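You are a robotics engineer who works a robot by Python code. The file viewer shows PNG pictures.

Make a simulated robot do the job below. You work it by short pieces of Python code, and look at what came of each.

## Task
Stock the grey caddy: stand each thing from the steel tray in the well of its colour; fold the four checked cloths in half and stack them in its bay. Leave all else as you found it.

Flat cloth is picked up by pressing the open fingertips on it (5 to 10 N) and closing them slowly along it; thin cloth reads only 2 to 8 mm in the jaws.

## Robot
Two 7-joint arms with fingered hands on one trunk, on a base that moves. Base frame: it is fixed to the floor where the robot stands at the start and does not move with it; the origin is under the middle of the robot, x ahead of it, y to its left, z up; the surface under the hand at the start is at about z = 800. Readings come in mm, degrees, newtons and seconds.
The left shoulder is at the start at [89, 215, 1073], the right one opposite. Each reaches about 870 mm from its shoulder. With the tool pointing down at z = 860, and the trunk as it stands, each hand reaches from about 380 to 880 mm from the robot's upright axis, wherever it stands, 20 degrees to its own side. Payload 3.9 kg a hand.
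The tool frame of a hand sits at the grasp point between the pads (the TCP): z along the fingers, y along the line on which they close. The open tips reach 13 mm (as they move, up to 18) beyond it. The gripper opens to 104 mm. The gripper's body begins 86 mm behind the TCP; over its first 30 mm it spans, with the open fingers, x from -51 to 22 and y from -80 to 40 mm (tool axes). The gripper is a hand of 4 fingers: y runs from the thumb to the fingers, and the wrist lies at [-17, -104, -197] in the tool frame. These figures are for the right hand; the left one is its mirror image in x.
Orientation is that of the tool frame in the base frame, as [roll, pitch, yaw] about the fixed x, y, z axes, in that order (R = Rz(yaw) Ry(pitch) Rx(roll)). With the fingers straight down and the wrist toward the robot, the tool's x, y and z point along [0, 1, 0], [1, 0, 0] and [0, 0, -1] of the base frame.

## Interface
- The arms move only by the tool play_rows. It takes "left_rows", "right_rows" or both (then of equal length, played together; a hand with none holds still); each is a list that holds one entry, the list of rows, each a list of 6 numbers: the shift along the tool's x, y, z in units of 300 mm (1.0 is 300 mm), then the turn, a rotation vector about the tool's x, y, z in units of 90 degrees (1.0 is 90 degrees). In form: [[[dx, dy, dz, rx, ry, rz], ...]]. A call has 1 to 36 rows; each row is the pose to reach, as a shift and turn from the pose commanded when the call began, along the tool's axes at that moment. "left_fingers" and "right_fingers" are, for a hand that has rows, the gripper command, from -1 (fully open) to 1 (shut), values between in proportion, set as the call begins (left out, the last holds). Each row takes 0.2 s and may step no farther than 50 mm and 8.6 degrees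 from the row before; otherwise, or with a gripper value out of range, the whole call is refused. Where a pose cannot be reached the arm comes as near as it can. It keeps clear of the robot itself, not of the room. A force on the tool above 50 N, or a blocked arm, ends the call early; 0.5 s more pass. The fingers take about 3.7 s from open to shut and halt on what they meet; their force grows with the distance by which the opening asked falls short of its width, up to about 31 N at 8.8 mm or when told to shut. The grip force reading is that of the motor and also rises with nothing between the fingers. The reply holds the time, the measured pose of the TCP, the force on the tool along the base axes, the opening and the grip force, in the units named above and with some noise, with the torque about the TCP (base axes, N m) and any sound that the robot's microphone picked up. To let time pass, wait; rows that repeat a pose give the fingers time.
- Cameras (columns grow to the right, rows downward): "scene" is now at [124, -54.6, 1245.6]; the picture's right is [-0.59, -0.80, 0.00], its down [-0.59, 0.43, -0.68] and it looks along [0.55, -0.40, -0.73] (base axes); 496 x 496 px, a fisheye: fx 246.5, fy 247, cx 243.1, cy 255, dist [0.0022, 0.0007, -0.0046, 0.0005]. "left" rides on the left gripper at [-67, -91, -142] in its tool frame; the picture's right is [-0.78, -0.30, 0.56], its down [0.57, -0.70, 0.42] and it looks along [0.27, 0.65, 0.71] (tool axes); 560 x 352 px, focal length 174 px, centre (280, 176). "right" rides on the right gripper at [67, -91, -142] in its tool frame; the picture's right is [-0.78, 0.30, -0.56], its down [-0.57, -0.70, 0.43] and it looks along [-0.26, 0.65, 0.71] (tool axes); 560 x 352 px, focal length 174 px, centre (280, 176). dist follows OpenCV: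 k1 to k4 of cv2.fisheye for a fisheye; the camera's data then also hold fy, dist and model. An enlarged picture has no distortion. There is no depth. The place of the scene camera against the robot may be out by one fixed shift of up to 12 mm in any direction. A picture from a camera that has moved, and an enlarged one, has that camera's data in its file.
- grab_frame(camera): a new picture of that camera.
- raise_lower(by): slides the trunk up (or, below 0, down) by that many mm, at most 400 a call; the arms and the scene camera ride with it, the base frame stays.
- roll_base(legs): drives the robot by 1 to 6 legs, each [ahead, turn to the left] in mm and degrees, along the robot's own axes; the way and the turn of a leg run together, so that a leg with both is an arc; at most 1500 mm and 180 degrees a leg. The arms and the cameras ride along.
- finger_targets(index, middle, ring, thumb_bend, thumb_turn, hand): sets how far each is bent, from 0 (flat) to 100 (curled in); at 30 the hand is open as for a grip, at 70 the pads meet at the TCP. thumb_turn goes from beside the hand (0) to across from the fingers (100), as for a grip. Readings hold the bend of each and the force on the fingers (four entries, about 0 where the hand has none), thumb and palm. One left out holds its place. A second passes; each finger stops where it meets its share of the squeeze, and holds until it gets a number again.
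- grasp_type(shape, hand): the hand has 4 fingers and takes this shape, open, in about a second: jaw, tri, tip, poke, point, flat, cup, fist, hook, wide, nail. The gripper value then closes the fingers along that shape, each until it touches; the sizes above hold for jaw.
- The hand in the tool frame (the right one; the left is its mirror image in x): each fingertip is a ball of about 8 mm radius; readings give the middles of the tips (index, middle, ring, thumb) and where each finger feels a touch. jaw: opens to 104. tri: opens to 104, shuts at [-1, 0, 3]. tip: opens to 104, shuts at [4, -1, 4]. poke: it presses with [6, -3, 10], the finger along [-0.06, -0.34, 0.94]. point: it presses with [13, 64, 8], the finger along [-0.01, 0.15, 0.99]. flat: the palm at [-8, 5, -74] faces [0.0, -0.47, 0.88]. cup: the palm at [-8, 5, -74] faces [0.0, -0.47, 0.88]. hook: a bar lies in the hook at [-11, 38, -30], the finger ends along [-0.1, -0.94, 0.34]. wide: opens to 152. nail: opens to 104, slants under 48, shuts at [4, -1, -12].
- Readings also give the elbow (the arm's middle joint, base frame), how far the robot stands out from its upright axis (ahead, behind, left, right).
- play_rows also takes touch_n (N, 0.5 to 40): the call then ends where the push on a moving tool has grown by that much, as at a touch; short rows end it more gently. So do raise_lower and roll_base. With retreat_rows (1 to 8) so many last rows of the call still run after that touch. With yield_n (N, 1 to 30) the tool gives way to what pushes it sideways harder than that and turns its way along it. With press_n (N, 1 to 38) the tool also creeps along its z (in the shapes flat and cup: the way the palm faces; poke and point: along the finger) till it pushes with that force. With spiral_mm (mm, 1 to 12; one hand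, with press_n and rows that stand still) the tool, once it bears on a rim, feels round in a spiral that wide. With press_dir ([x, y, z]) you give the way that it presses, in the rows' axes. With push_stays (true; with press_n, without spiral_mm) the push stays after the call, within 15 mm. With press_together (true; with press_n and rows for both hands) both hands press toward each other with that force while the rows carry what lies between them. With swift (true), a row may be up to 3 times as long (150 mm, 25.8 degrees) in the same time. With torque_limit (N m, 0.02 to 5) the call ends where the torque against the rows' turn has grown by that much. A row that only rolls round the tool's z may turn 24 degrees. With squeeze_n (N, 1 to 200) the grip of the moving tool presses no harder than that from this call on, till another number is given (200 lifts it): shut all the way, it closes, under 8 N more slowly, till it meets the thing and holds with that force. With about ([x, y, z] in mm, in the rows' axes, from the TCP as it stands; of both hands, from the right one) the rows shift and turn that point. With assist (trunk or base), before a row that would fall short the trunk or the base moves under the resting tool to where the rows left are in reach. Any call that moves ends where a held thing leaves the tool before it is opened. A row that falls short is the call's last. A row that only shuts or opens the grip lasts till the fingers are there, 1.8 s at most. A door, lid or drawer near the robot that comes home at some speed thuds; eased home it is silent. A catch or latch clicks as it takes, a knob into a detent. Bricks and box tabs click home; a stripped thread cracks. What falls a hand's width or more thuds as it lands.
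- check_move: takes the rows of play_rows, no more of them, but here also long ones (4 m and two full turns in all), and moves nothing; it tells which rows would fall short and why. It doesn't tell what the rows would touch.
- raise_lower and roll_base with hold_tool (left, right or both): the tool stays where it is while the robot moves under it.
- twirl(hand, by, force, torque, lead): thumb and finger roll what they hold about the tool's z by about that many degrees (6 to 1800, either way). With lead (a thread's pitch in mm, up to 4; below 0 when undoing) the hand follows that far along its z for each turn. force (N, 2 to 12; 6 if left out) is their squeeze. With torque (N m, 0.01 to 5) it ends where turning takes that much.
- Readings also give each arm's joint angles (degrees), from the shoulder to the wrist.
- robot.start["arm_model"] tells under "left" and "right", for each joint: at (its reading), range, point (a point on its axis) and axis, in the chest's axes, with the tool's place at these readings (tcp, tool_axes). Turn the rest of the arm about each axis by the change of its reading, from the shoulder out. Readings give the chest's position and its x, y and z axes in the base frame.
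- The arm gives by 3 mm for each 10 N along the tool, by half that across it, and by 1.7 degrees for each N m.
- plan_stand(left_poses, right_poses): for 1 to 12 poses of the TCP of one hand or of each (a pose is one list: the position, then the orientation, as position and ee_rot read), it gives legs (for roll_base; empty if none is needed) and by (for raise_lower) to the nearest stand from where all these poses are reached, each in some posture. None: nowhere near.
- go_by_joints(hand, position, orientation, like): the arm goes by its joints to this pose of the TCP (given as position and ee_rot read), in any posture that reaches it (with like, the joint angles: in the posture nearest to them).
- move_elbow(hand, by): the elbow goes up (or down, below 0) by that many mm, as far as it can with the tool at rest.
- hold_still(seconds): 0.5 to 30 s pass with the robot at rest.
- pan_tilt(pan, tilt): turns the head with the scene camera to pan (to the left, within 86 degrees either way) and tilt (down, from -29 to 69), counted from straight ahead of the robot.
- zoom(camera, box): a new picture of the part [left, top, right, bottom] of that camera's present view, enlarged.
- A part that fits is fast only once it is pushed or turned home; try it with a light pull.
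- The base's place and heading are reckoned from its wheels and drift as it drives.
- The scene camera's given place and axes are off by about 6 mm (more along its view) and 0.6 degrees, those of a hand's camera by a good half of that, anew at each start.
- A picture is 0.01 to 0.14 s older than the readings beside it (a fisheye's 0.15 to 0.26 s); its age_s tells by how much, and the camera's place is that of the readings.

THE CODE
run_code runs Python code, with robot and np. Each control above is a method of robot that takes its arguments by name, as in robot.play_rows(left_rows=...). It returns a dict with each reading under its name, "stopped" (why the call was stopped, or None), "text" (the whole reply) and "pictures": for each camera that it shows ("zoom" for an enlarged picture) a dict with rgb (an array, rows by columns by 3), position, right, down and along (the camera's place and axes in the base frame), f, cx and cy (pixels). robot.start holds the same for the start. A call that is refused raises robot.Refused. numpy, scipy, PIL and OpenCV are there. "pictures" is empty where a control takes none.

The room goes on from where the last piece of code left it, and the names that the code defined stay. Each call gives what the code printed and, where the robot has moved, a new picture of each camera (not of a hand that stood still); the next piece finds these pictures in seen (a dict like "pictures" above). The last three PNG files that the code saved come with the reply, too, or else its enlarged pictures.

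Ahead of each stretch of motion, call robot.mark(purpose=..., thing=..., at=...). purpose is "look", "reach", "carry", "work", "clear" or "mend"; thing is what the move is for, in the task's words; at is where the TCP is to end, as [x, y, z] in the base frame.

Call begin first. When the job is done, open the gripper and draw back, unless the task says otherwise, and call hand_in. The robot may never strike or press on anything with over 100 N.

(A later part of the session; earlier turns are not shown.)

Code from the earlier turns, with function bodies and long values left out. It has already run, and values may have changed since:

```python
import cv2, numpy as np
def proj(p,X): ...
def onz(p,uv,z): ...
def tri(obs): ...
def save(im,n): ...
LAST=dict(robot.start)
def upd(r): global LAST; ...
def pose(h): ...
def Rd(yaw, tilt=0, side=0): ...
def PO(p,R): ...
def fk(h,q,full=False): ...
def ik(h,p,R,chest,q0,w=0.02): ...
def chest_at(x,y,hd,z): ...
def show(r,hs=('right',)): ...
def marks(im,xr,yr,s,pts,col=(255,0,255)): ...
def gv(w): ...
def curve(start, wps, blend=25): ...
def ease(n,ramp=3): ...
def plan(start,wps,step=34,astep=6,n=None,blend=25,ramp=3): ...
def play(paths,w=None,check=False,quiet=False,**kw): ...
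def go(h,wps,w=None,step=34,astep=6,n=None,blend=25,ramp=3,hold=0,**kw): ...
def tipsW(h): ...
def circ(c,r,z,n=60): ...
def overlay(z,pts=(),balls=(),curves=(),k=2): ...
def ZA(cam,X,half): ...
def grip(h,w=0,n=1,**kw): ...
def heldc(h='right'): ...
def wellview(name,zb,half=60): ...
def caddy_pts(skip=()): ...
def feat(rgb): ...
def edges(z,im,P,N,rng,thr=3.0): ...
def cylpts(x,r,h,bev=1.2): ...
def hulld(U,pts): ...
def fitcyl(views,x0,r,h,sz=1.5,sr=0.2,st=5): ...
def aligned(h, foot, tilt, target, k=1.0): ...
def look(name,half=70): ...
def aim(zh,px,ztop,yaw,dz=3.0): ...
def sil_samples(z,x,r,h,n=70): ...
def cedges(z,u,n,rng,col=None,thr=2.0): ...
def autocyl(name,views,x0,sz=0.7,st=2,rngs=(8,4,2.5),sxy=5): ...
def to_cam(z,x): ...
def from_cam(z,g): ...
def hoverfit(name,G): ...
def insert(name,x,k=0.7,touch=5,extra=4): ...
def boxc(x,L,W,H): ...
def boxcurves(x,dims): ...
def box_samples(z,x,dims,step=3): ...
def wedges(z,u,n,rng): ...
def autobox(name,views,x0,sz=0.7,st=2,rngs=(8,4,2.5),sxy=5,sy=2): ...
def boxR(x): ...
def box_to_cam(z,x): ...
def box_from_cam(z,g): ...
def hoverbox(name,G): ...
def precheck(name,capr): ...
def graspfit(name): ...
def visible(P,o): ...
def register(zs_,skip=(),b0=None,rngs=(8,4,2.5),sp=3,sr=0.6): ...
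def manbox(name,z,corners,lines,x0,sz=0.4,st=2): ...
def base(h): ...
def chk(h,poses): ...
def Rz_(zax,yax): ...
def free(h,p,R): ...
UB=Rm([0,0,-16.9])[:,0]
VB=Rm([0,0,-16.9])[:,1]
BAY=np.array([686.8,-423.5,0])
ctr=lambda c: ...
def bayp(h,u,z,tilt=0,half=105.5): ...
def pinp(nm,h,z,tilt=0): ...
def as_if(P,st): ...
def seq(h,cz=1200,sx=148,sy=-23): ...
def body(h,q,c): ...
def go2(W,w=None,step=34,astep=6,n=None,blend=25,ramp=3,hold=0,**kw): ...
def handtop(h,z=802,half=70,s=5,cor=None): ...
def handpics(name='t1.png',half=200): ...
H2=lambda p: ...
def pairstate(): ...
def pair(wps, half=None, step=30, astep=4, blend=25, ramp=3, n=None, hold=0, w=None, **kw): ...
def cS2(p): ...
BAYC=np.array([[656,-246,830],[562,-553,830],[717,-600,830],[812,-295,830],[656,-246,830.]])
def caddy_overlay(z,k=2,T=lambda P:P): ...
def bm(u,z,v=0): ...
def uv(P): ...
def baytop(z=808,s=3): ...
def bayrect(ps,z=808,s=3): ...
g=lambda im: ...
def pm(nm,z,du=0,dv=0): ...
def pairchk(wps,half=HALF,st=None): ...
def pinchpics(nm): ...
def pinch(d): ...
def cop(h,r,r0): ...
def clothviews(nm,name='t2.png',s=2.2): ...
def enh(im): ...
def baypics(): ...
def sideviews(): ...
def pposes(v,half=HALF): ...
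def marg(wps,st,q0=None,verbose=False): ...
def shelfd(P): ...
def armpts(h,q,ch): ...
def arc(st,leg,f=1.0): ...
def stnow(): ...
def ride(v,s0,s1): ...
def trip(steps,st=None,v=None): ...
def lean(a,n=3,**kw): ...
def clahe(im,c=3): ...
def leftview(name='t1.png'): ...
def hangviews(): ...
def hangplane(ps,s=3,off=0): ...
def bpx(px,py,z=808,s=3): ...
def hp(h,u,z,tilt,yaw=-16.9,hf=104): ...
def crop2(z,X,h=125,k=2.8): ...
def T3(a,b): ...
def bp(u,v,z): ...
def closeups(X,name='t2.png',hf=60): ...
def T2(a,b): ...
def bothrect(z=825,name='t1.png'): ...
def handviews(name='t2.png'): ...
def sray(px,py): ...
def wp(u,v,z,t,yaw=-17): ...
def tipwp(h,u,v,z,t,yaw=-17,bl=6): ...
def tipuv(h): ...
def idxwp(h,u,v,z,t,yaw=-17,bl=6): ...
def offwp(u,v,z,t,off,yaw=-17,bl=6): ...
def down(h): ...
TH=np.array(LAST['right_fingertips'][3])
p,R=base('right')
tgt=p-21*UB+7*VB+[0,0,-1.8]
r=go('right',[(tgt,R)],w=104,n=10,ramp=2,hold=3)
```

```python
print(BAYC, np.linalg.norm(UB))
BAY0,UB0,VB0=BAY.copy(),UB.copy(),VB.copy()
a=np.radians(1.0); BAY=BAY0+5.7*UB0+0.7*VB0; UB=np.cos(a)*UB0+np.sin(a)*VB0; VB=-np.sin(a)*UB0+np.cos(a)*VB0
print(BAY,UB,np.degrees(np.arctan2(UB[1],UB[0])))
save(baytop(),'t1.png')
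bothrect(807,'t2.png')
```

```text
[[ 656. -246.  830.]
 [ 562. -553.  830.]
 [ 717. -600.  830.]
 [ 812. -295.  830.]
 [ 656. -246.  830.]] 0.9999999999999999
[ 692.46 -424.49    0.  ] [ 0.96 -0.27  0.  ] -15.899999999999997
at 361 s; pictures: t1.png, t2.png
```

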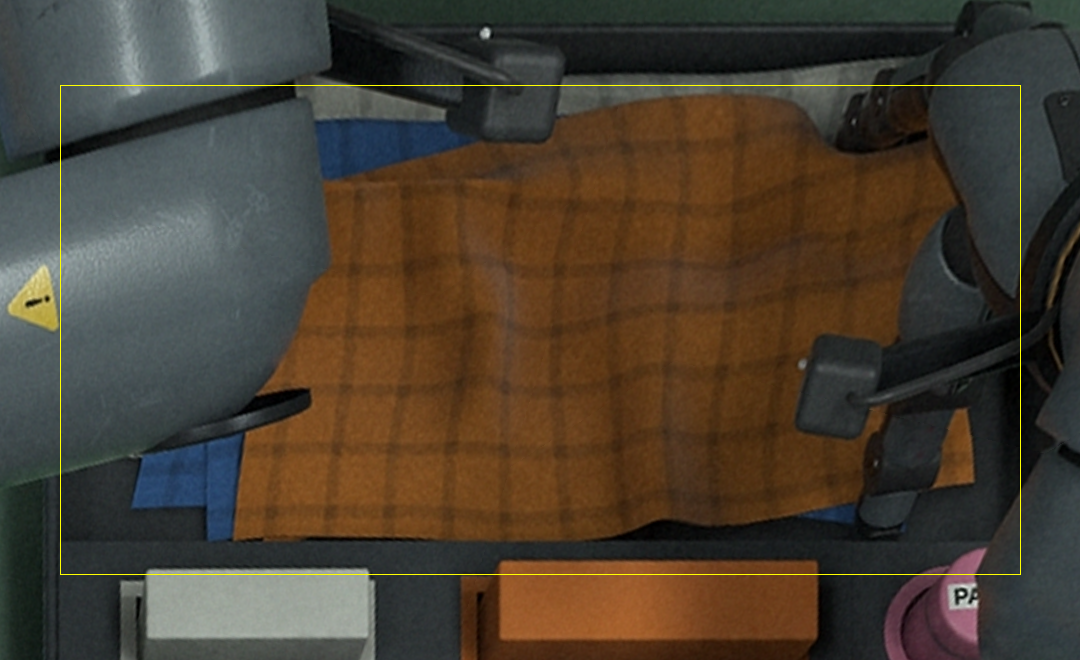

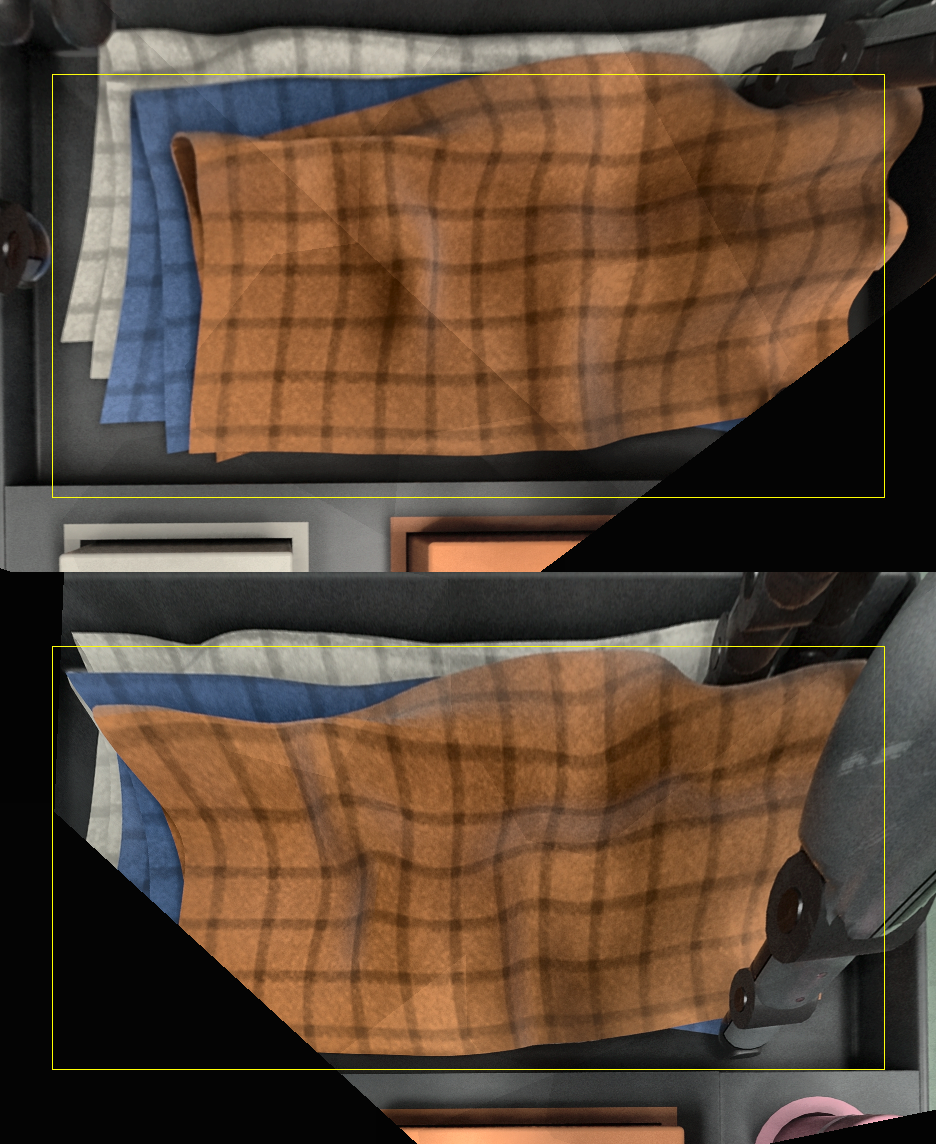

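```python
YB=-16
MID=np.array([11,12.5,4.5])
Rl=Rd(YB,-20,-12)
pl=bp(-28,111,824)-Rl@MID
p,R=base('right')
robot.mark(purpose='mend',thing='blue checked cloth',at=[float(x) for x in pl])
W={'left':[(pl+[0,0,28],Rl,20),(pl,Rl)],'right':[(p+[0,0,40]-2*UB,R,15),(bp(25,-108,885),Rd(YB,0))]}
r=go2(W,w={'left':8,'right':None},step=22,astep=4,hold=2)
print([uv(t) for t in tipsW('left')], r.get('left_mean force'))
save(baytop(),'t1.png')
bothrect(812,'t2.png')
zl=ZA('left',bp(-28,111,808),60); im=zl['rgb'].copy()
save(clahe(cv2.resize(im,None,fx=1.8,fy=1.8,interpolation=cv2.INTER_CUBIC),2),'t3.png'); print(proj(zl,bp(-28,111,807))*1.8, proj(zl,tipsW('left')[1])*1.8)
```

```text
t 363.4 stopped: None
left pos [684.0, -316.9, 834.9] rot [-160.0, 11.2, 78.2] F [0.3, 0.4, 0.0] T [-0.07, 0.05, -0.02] w 8.4 gf 0.1
   tips [[-7.7, 12.8, 4.3], [10.6, 12.8, 4.0], [30.0, -7.8, -53.6], [-0.3, -12.3, 2.8]] ff [0.1, 0.0, 0.1, 0.0, 0.1, 0.0] q [27.1, 15.1, -51.5, 73.8, 18.2, -63.4, 72.9] elbow [528.0, 59.9, 1120.9]
right pos [686.7, -534.8, 884.8] rot [-180.0, 0.0, 74.2] F [-0.4, -0.5, -0.4] T [0.06, -0.08, 0.04] w 100.8 gf 0.0
   tips [[11.7, 58.8, 1.8], [-10.7, 59.7, 2.9], [-30.7, -7.3, -54.6], [0.6, -60.3, 0.4]] ff [0.0, 0.1, 0.0, 0.2, 0.0, 0.0] q [52.3, 44.9, -86.2, 74.4, 33.3, -28.6, 62.0] elbow [273.0, -527.0, 1248.9]
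[array([-26.4,  92.7, 828.1]), array([-27.6, 110.7, 824.9]), array([-29.5, 141.6, 881.1]), array([-50.1, 100.3, 836.5])] [0.42, 0.36, -0.09]
[512.09 321.49] [473.71 305.77]
at 363 s; pictures: scene, right, left, t1.png, t2.png, t3.png
```

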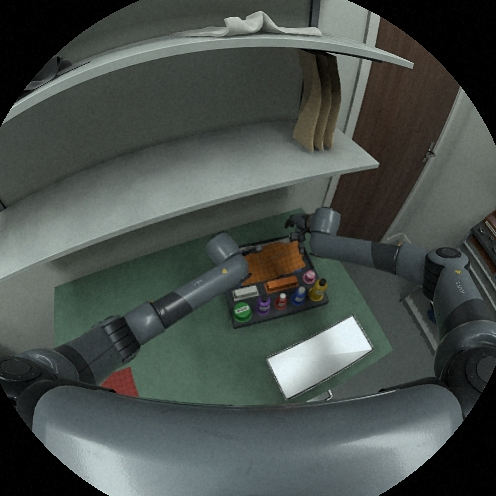

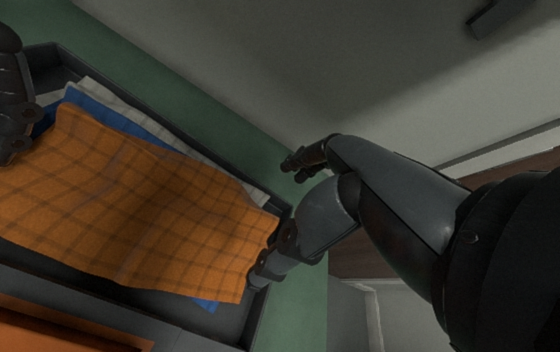

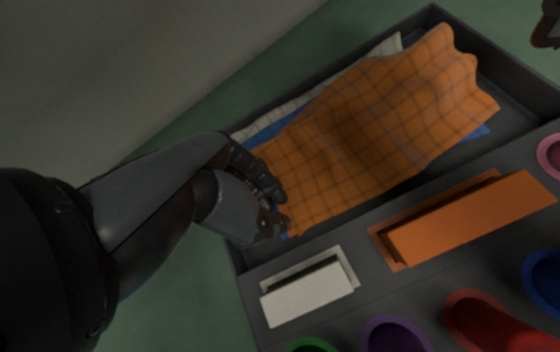

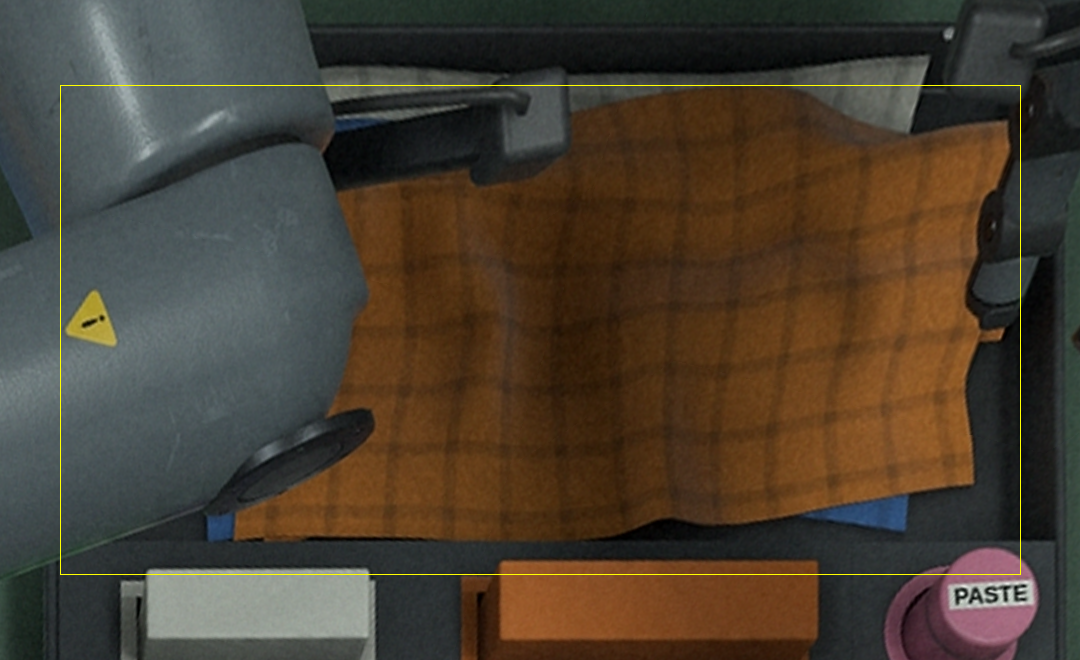

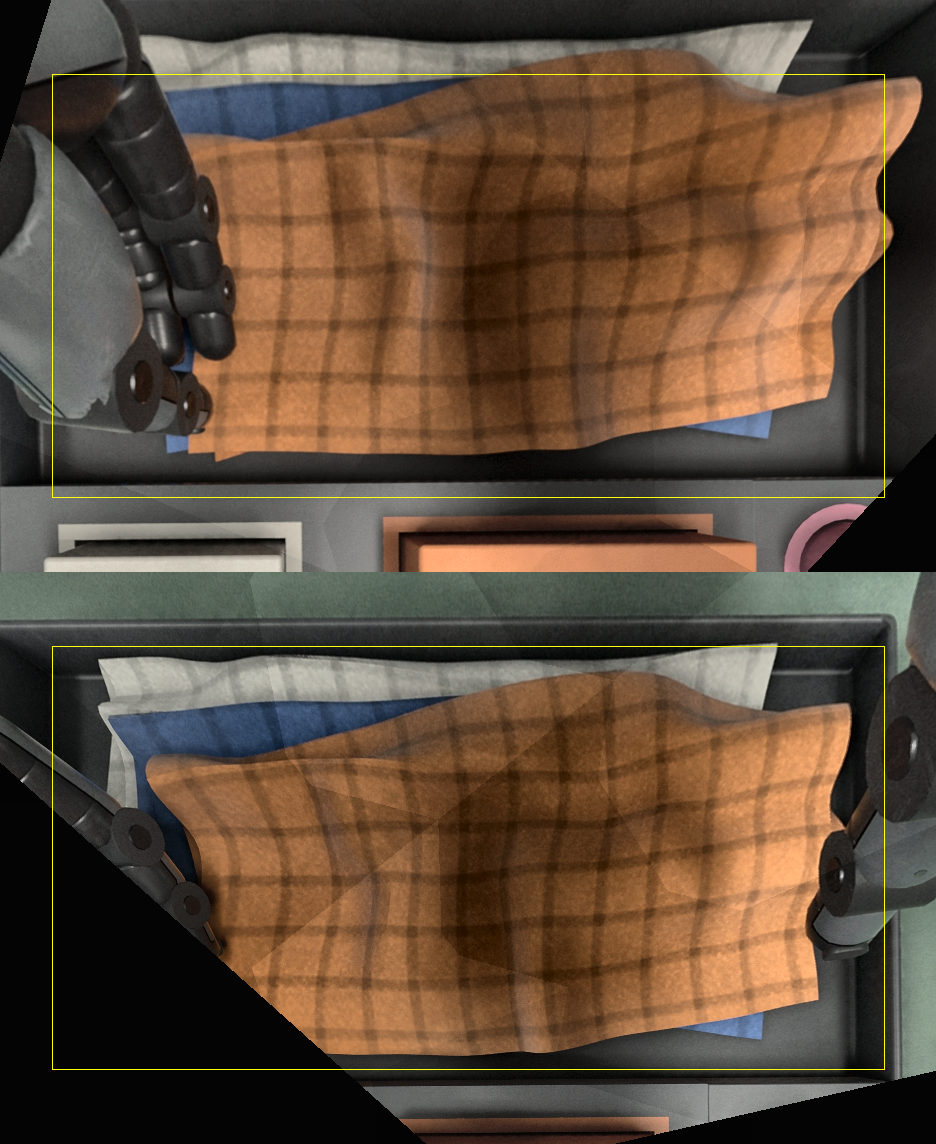

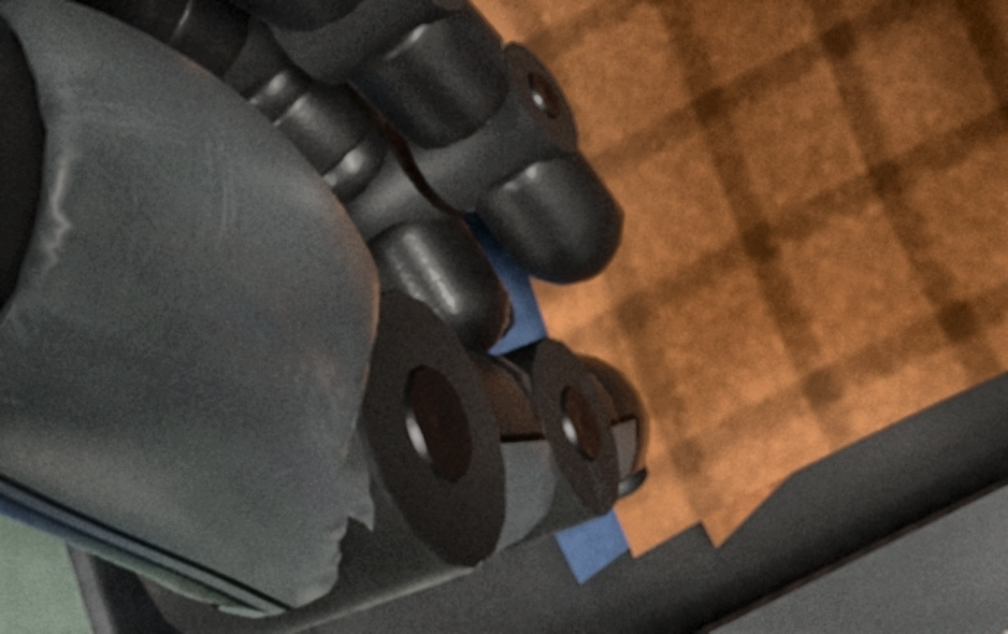

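```python
p,R=base('left')
robot.mark(purpose='mend',thing='blue checked cloth',at=[float(x) for x in p+[0,0,-10]])
r=go('left',[(p+[0,0,-9.5],R)],n=4,ramp=2,hold=3)
print([uv(t) for t in tipsW('left')], r.get('left_mean force'), r.get('left_touch'))
```

```text
t 365.3 stopped: None
left pos [684.2, -316.7, 826.2] rot [-160.1, 11.2, 78.2] F [0.9, 0.4, 3.4] T [-0.02, 0.01, -0.02] w 6.4 gf 0.0
   tips [[-7.7, 12.8, 4.3], [10.2, 10.9, 4.5], [30.0, -7.8, -53.6], [-0.3, -12.3, 2.8]] ff [0.0, 0.0, 0.1, 0.0, 0.0, 0.0] q [27.2, 14.5, -51.9, 71.8, 17.9, -61.9, 72.9] elbow [526.0, 57.1, 1120.1]
[array([-26.3,  93. , 819.5]), array([-29.4, 110.5, 816.4]), array([-29.4, 141.8, 872.4]), array([-50. , 100.5, 827.8])] [1.07, 0.17, 2.54] None
at 365 s; pictures: scene, left
```

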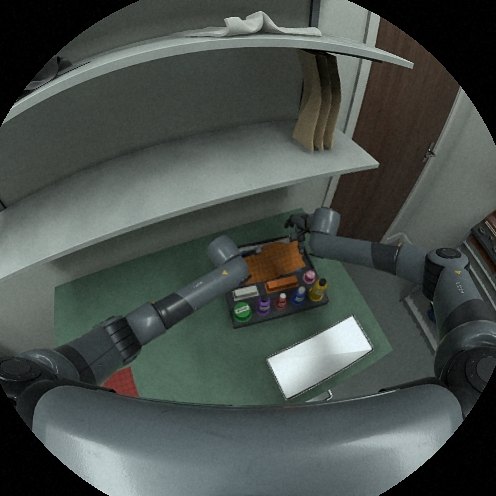

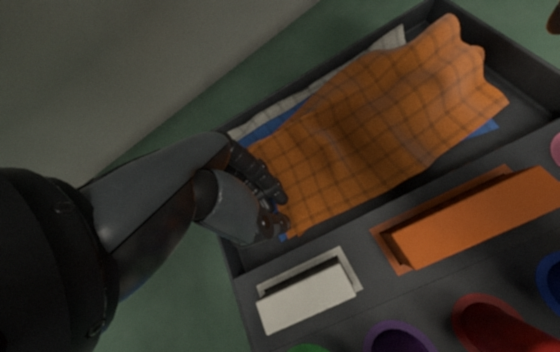

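```python
p,R=base('left')
t_=p+[0,0,0.9]+21*VB+2*UB
robot.mark(purpose='mend',thing='blue checked cloth',at=[float(x) for x in t_])
ps=[(p+[0,0,0.9],R)]+plan((p+[0,0,0.9],R),[(t_,R)],n=6,ramp=2); ps+= [ps[-1]]*2
r=play({'left':ps})
print([uv(t) for t in tipsW('left')], r.get('left_mean force'), r.get('left_touch'))
save(baytop(),'t1.png')
bothrect(810,'t2.png')
zl=ZA('left',bp(-28,121,808),70); im=zl['rgb'].copy()
save(clahe(cv2.resize(im,None,fx=1.8,fy=1.8,interpolation=cv2.INTER_CUBIC),2),'t3.png')
```

```text
t 367.2 stopped: None
left pos [691.4, -297.3, 827.0] rot [-160.0, 11.2, 78.3] F [0.2, -0.1, 0.6] T [-0.04, 0.04, -0.03] w 7.2 gf 0.1
   tips [[-7.7, 12.8, 4.3], [11.1, 11.7, 3.9], [30.0, -7.8, -53.6], [-0.3, -12.3, 2.8]] ff [0.1, 0.1, 0.0, 0.0, 0.0, 0.0] q [25.3, 17.3, -50.7, 75.0, 18.5, -62.2, 71.5] elbow [527.0, 74.9, 1118.1]
[array([-24.7, 113.6, 820.2]), array([-26.9, 132.1, 817.3]), array([-27.8, 162.5, 873.2]), array([-48.3, 121.1, 828.6])] [0.14, -0.17, 0.64] None
at 367 s; pictures: scene, left, t1.png, t2.png, t3.png
```

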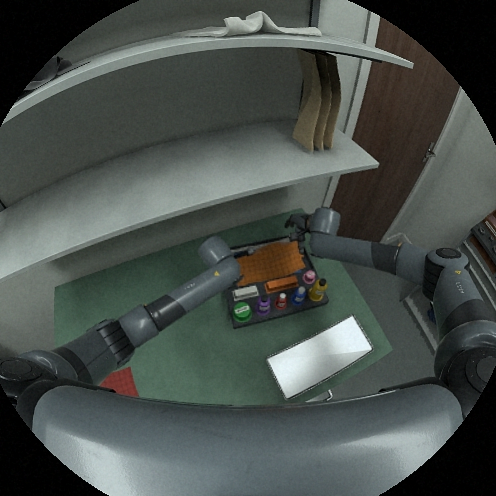

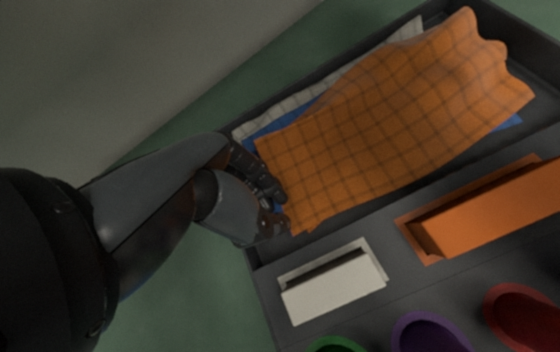

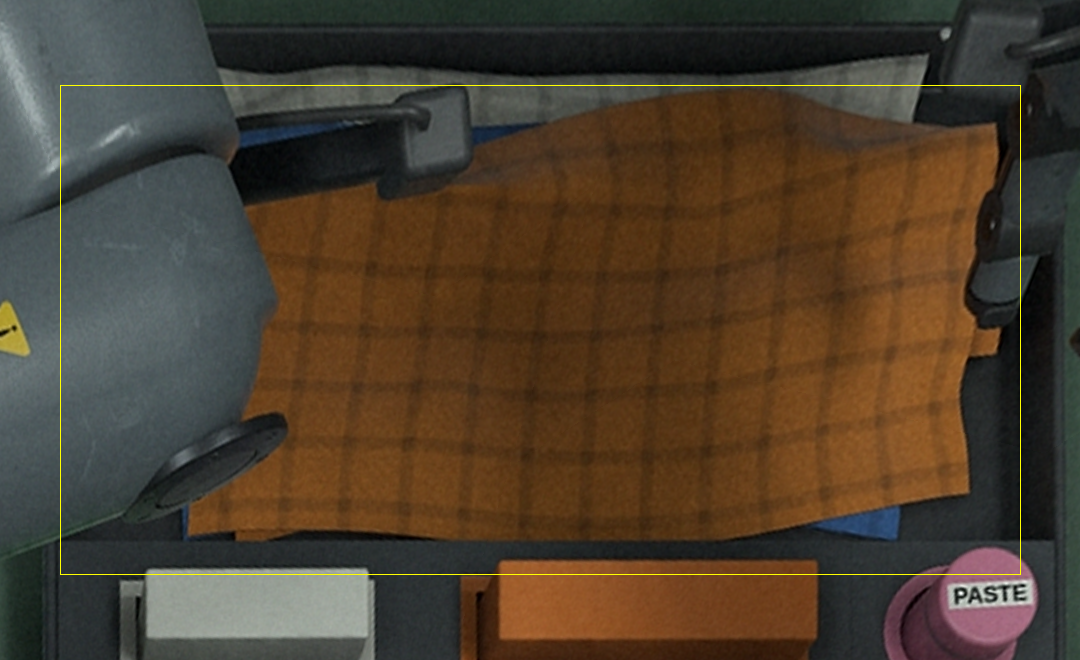

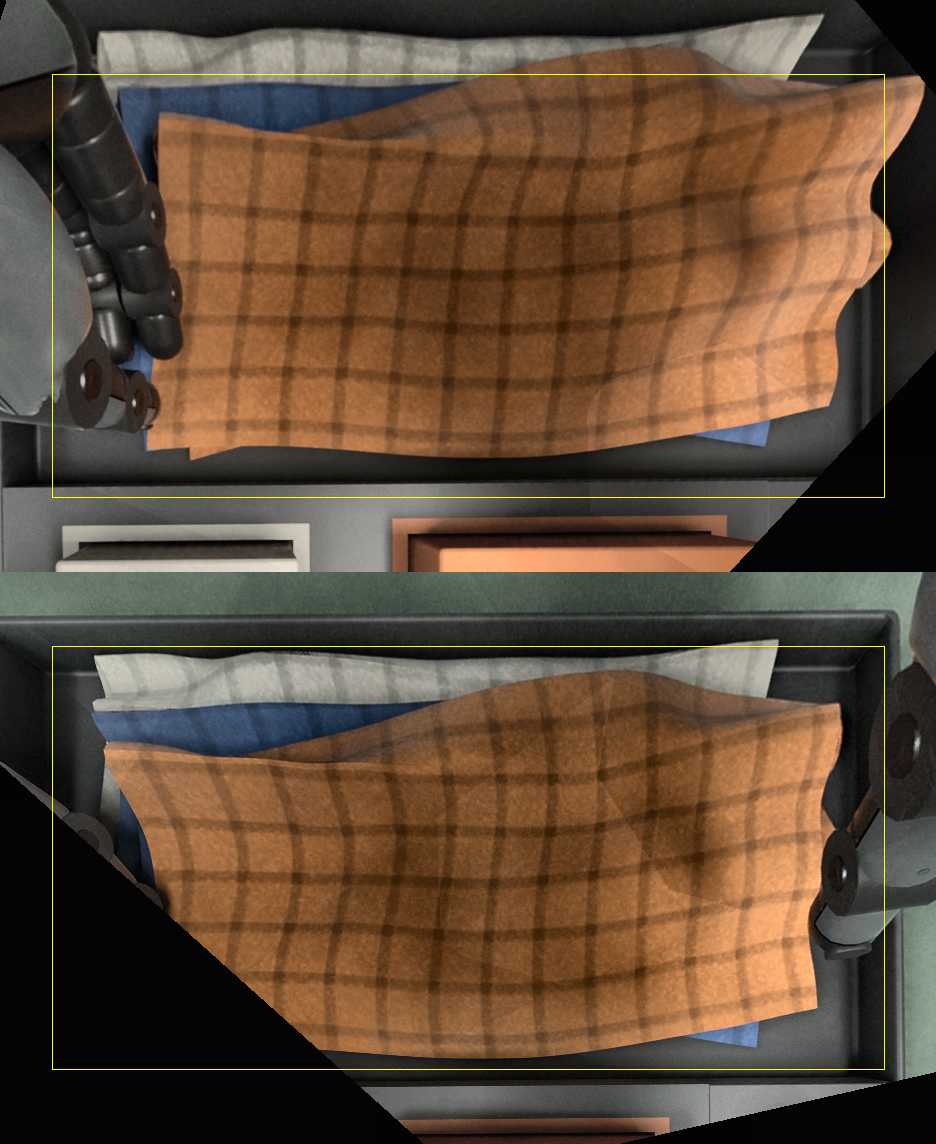

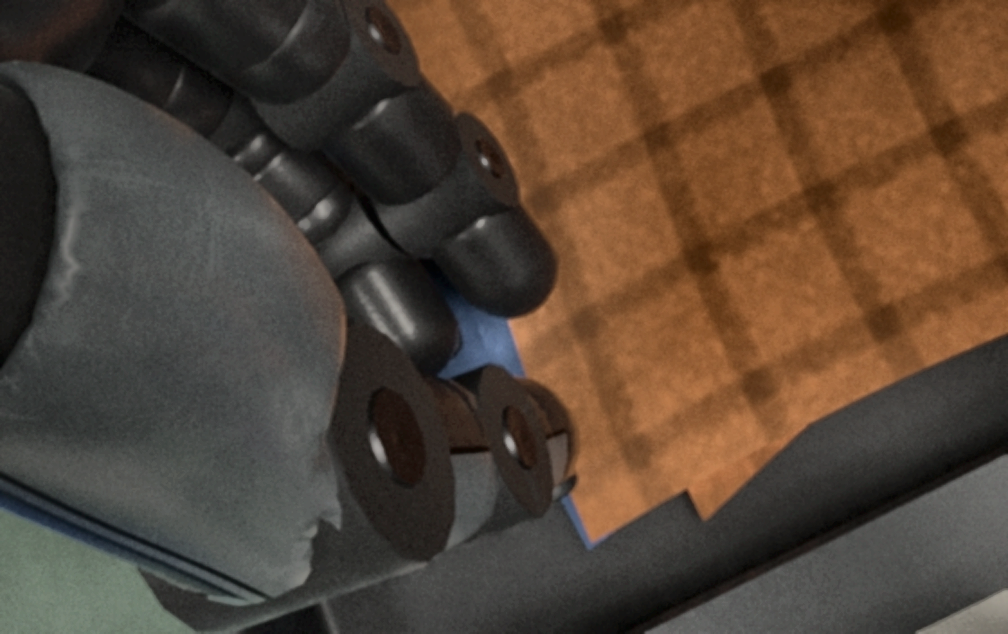

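```python
X=bp(10,-135,825)
zl=ZA('left',X,47); zr=ZA('right',X,60); zs=cS2(ZA('scene',X,41))
save(clahe(cv2.resize(zl['rgb'],None,fx=1.8,fy=1.8,interpolation=cv2.INTER_CUBIC),2),'t1.png')
save(clahe(cv2.resize(zr['rgb'],None,fx=1.8,fy=1.8,interpolation=cv2.INTER_CUBIC),2),'t2.png')
c=proj(zs,X); print(c,zs['rgb'].shape)
save(clahe(cv2.resize(zs['rgb'],None,fx=2,fy=2,interpolation=cv2.INTER_CUBIC),2),'t3.png')
print(uv(np.array(zl['position'])),uv(np.array(zr['position'])),uv(np.array(zs['position'])))
```

```text
[238.5  273.87] (496, 496, 3)
[ -69.8   84.6 1001.7] [ -66.5  -41.  1027.3] [-447.3  191.4 1565.6]
at 367 s; pictures: t1.png, t2.png, t3.png
```

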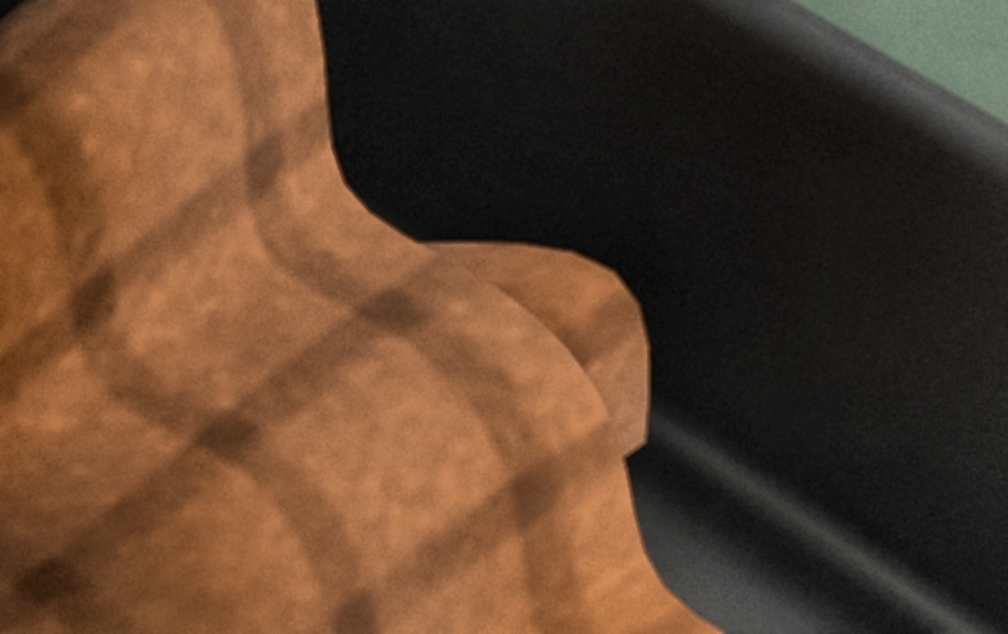

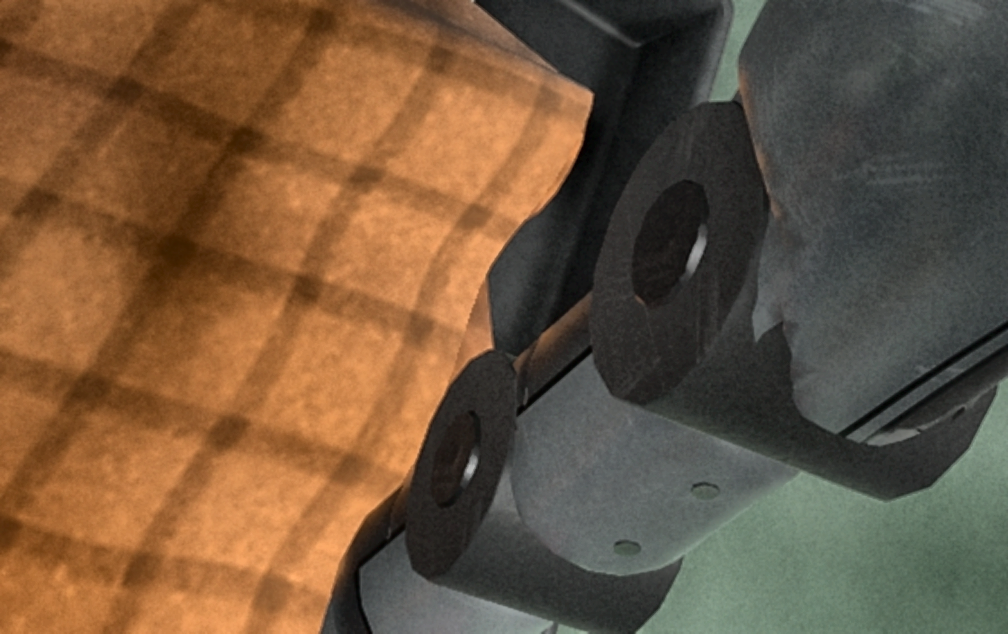

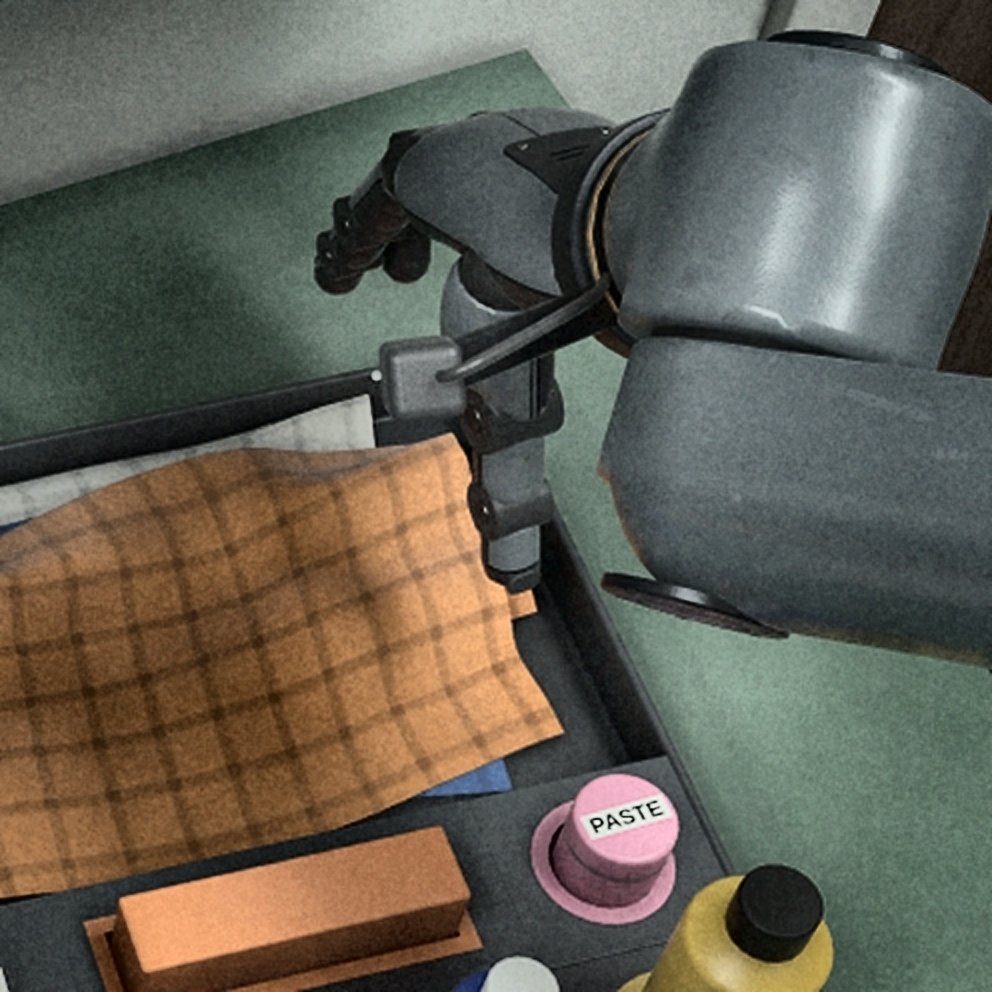

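```python
def T3(l=None,r=None,s=None):
    obs=[(c,np.array(p)/k) for c,p,k in ((zl,l,1.8),(zr,r,1.8),(zs,s,2)) if p is not None]
    X,e=tri(obs); return uv(X),e
print('bottom corner',T3(l=(647,442),s=(538,613)))
print('line4 x edge col',T3(l=(390,308),r=(418,328)), 'line5',T3(l=(265,168),r=(472,217)),'line3',T3(l=(535,492),r=(350,467)))
print('2nd col',T3(l=(230,437),r=(303,290)),T3(l=(92,303),r=(365,178)),T3(l=(355,610),r=(228,432)))
print('fold end',T3(r=(592,95),s=(454,434)))
for z in (805,815,825,835): print(z,uv(onz(zl,np.array((647,442))/1.8,z)),uv(onz(zs,np.array((538,613))/2,z)),uv(onz(zl,np.array((610,268))/1.8,z)),'top corner',uv(onz(zs,np.array((564,733))/2,z)))
```

```text
bottom corner (array([  -2.1, -156.4,  803.1]), [3.9, 3.9])
line4 x edge col (array([   6. , -117.9,  834.2]), [6.2, 6.2]) line5 (array([  22.8, -118.5,  836.5]), [6.1, 6.1]) line3 (array([ -13. , -118.1,  829.8]), [5.8, 5.8])
2nd col (array([   2.2, -100. ,  835.4]), [6.0, 6.0]) (array([  19.8, -101.2,  835.8]), [6.1, 6.1]) (array([ -15.8, -100.1,  831.1]), [6.4, 6.4])
fold end (array([  40.5, -130.9,  845. ]), [4.4, 4.4])
805 [   1.1 -157.6  805. ] [  -7.5 -153.7  805. ] [  19.2 -169.5  805. ] top corner [ -53.1 -144.2  805. ]
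815 [  -2.5 -145.3  815. ] [ -13.3 -149.2  815. ] [  14.7 -156.6  815. ] top corner [ -58.3 -139.8  815. ]
825 [  -6.1 -133.   825. ] [ -19.1 -144.6  825. ] [  10.1 -143.7  825. ] top corner [ -63.5 -135.3  825. ]
835 [  -9.7 -120.7  835. ] [ -24.9 -140.1  835. ] [   5.6 -130.8  835. ] top corner [ -68.7 -130.9  835. ]
at 367 s; pictures: none, as the robot has not moved
```

```python
robot.mark(purpose='mend',thing='orange checked cloth',at=[float(x) for x in bp(-3,-150,840)])
r=upd(robot.grasp_type(shape='poke',hand='right')); print(r['right_fingertips'],r['right_bend'])
IX=np.array(r['right_fingertips'][0])
Rr=Rd(YB,-6)
pr=bp(-3,-144,840)-Rr@IX
p,R=base('left')
W={'left':[(p+[0,0,25],R,10),(bp(-15,125,880),Rd(YB,-10))],'right':[(pr+[0,0,22],Rr,15),(pr,Rr)]}
r=go2(W,step=20,astep=4,hold=1)
print([uv(t) for t in tipsW('right')], r.get('right_mean force'))
X=bp(-3,-144,806)
zl=ZA('left',X,47); zr=ZA('right',X,60); zs=cS2(ZA('scene',X,41))
def mk(c,pts,k):
    im=clahe(cv2.resize(c['rgb'],None,fx=k,fy=k,interpolation=cv2.INTER_CUBIC),2).copy()
    for P in pts:
        q=proj(c,P)*k; cv2.drawMarker(im,(int(q[0]),int(q[1])),(0,255,255),cv2.MARKER_CROSS,14,1)
    return im
pts=[X,tipsW('right')[0],bp(-50,-144,803)]
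save(mk(zl,pts,1.8),'t1.png'); save(mk(zr,pts,1.8),'t2.png'); save(mk(zs,pts,2),'t3.png')
```

```text
[[6.2, -7.3, 0.0], [-11.0, -2.6, -41.0], [-29.9, -7.0, -51.6], [18.5, 1.8, -34.0]] [73.0, 90.0, 93.0, 100.0, 84.0]
t 370.9 stopped: None
left pos [712.1, -300.9, 879.3] rot [-169.9, 0.0, 74.2] F [0.3, 0.3, -0.1] T [-0.05, 0.05, -0.03] w 6.8 gf 0.1
   tips [[-7.7, 12.8, 4.3], [11.1, 11.7, 3.9], [30.0, -7.8, -53.6], [-0.3, -12.3, 2.8]] ff [0.0, 0.1, 0.1, 0.0, 0.0, 0.0] q [30.3, 18.3, -55.5, 79.9, 9.3, -73.9, 74.0] elbow [546.0, 64.2, 1132.1]
right pos [655.4, -570.3, 839.4] rot [-174.1, 0.1, 74.3] F [-0.4, -0.5, -0.2] T [0.08, -0.06, 0.03] w 0.0 gf 0.1
   tips [[5.0, -13.2, -2.8], [-11.1, -3.4, -45.1], [-29.8, -7.8, -53.4], [19.2, -3.1, -35.7]] ff [0.0, 0.1, 0.0, 0.0, 0.0, 0.0] q [54.5, 42.4, -93.6, 64.9, 49.7, -23.1, 50.6] elbow [286.1, -521.1, 1248.9]
[array([  -8.6, -145.4,  843.5]), array([   5.6, -161.4,  884.6]), array([   2.1, -180.1,  893.4]), array([   4.8, -131.1,  875.2])] None
at 371 s; pictures: scene, right, left, t1.png, t2.png, t3.png
```

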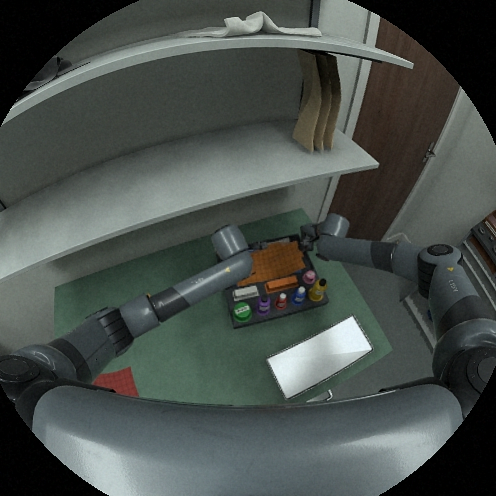

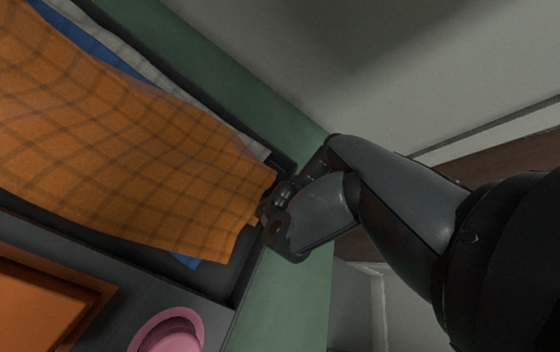

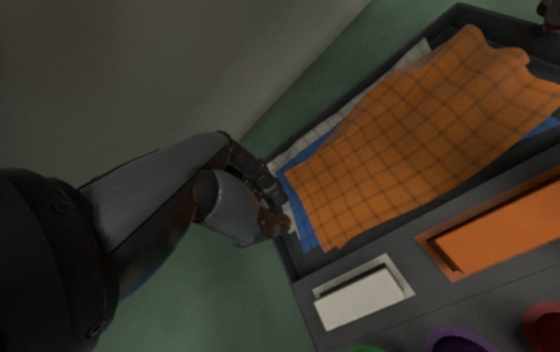

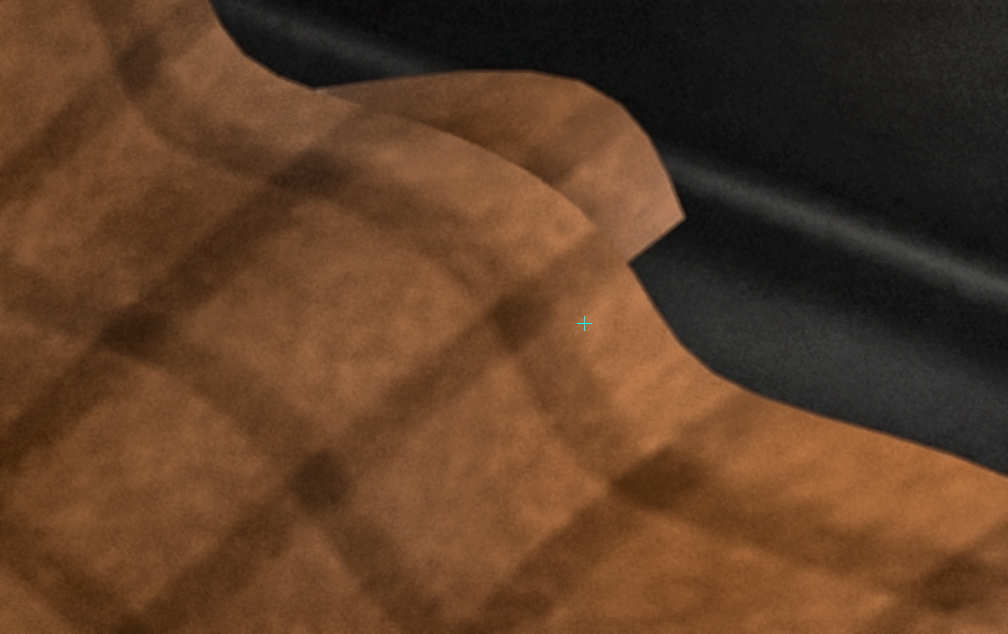

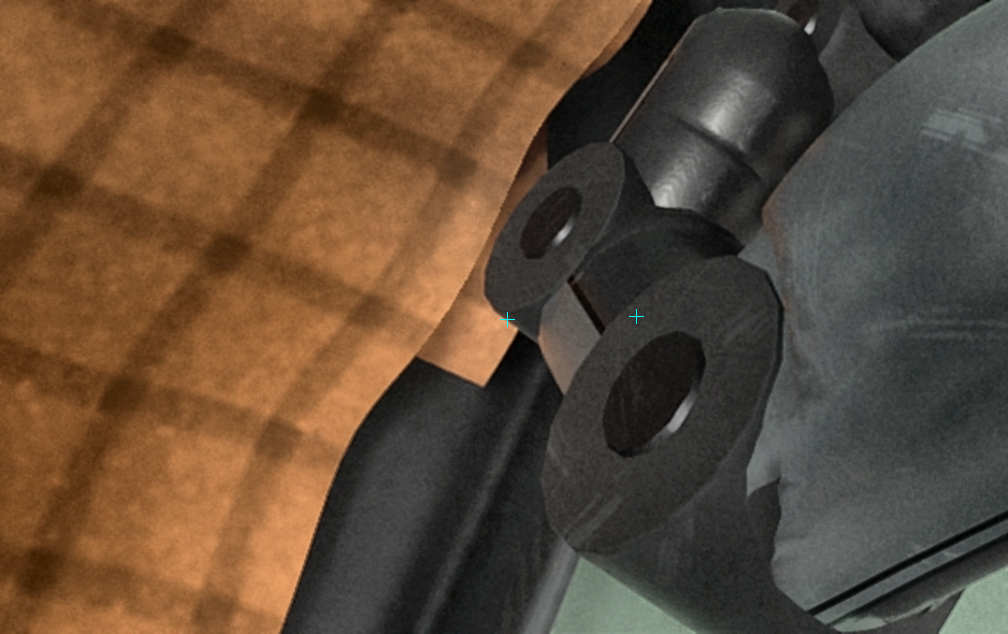

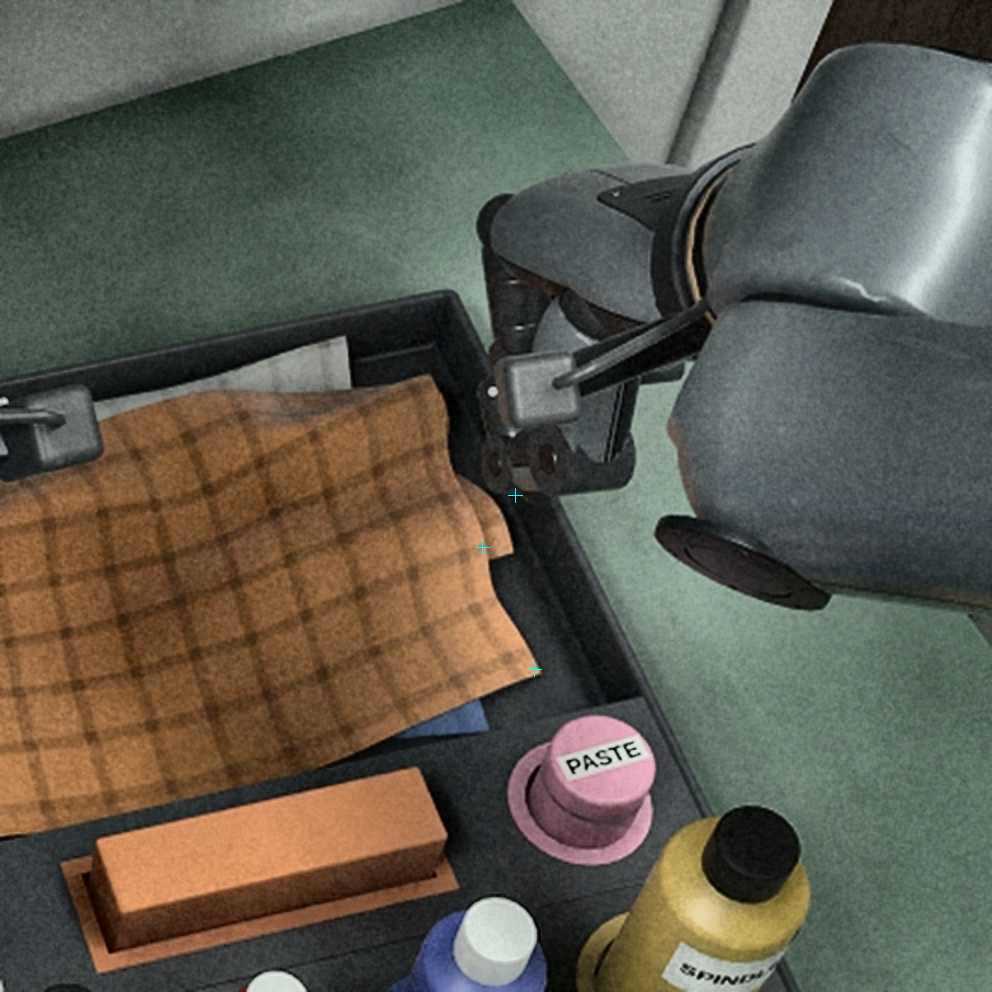

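```python
print('corner',T3(l=(685,217),r=(485,386)),T3(l=(685,217),r=(485,386),s=(513,552)),T3(r=(485,386),s=(513,552)))
print('line3 col',T3(l=(520,320),r=(372,308)),'line2',T3(l=(660,478),r=(277,437)),'line4',T3(l=(312,174),r=(456,170)))
for z in (803,810,817,824,831): print(z,'R corner',uv(onz(zr,np.array((485,386))/1.8,z)),'R topedge',uv(onz(zr,np.array((432,335))/1.8,z)),'S',uv(onz(zs,np.array((513,552))/2,z)))
print('wall foot',uv(onz(zr,np.array((478,490))/1.8,802)),'wall top inner',uv(onz(zr,np.array((552,590))/1.8,830)))
r=robot.grab_frame(camera='right'); print({k:v for k,v in r.items() if k!='pictures'})
print(uv(np.array(zr['position'])))
```

```text
corner (array([ -10.8, -140.7,  820.4]), [5.9, 5.9]) (array([  -9.4, -146.8,  813.1]), [6.9, 6.0, 3.7]) (array([ -22. , -138.5,  833. ]), [2.5, 2.5])
line3 col (array([ -13. , -121.5,  828.4]), [5.5, 5.5]) line2 (array([ -29. , -120.1,  823.1]), [5.6, 5.6]) line4 (array([   6.4, -122. ,  831.8]), [6.3, 6.3])
803 R corner [ -11.4 -146.2  803. ] R topedge [  -9.3 -136.3  803. ] S [  -5.4 -154.5  803. ]
810 R corner [ -13.7 -143.8  810. ] R topedge [ -11.6 -134.3  810. ] S [  -9.5 -151.4  810. ]
817 R corner [ -15.9 -141.5  817. ] R topedge [ -14.  -132.3  817. ] S [ -13.5 -148.2  817. ]
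824 R corner [ -18.2 -139.2  824. ] R topedge [ -16.3 -130.4  824. ] S [ -17.6 -145.   824. ]
831 R corner [ -20.5 -136.8  831. ] R topedge [ -18.7 -128.4  831. ] S [ -21.6 -141.8  831. ]
wall foot [ -23.3 -152.   802. ] wall top inner [ -35.8 -154.9  830. ]
{'stopped': None, 'text': 'taken', 'taken': ''}
[-71.9 -83.4 990.3]
at 371 s; pictures: none, as the robot has not moved
```

```python
r=upd(robot.finger_targets(index=63,hand='right')); print(r['right_fingertips'],r['right_bend'],r.get('right_touch'))
IX=np.array(r['right_fingertips'][0])
Rr=Rd(YB,-12)
pr=bp(-8,-141,832)-Rr@IX
robot.mark(purpose='mend',thing='orange checked cloth',at=[float(x) for x in pr])
r=go('right',[(pr,Rr)],step=10,astep=3,hold=2)
print([uv(t) for t in tipsW('right')], r.get('right_mean force'),r['right_bend'])
X=bp(-8,-141,806)
zl=ZA('left',X,60); zr=ZA('right',X,60); zs=cS2(ZA('scene',X,41))
pts=[X,tipsW('right')[0],bp(-50,-141,803)]
save(mk(zl,pts,1.8),'t1.png'); save(mk(zr,pts,1.8),'t2.png'); save(mk(zs,pts,2),'t3.png')
```

```text
[[4.9, -15.1, -4.5], [-11.1, -3.4, -45.1], [-29.8, -7.8, -53.4], [18.1, -3.4, -35.1]] [76.0, 93.0, 95.0, 100.0, 83.0] None
t 373.5 stopped: None
right pos [658.3, -566.1, 824.3] rot [-168.2, 0.0, 74.4] F [-0.6, -0.7, -0.3] T [0.1, -0.09, 0.03] w 17.6 gf 0.0
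   tips [[5.3, -23.1, -12.8], [-11.1, -3.4, -45.1], [-29.8, -7.8, -53.4], [18.4, -2.7, -33.7]] ff [0.1, 0.0, 0.0, 0.0, 0.1, 0.0] q [59.1, 35.9, -99.0, 56.6, 69.8, -25.5, 37.1] elbow [320.0, -500.9, 1250.9]
[array([ -14.1, -140.4,  841.6]), array([  11.9, -156.6,  869.1]), array([   9.4, -175.3,  878.2]), array([  10.1, -127.1,  857.8])] [-0.55, -0.65, -0.41] [81.0, 93.0, 95.0, 100.0, 84.0]
at 374 s; pictures: scene, right, t1.png, t2.png, t3.png
```

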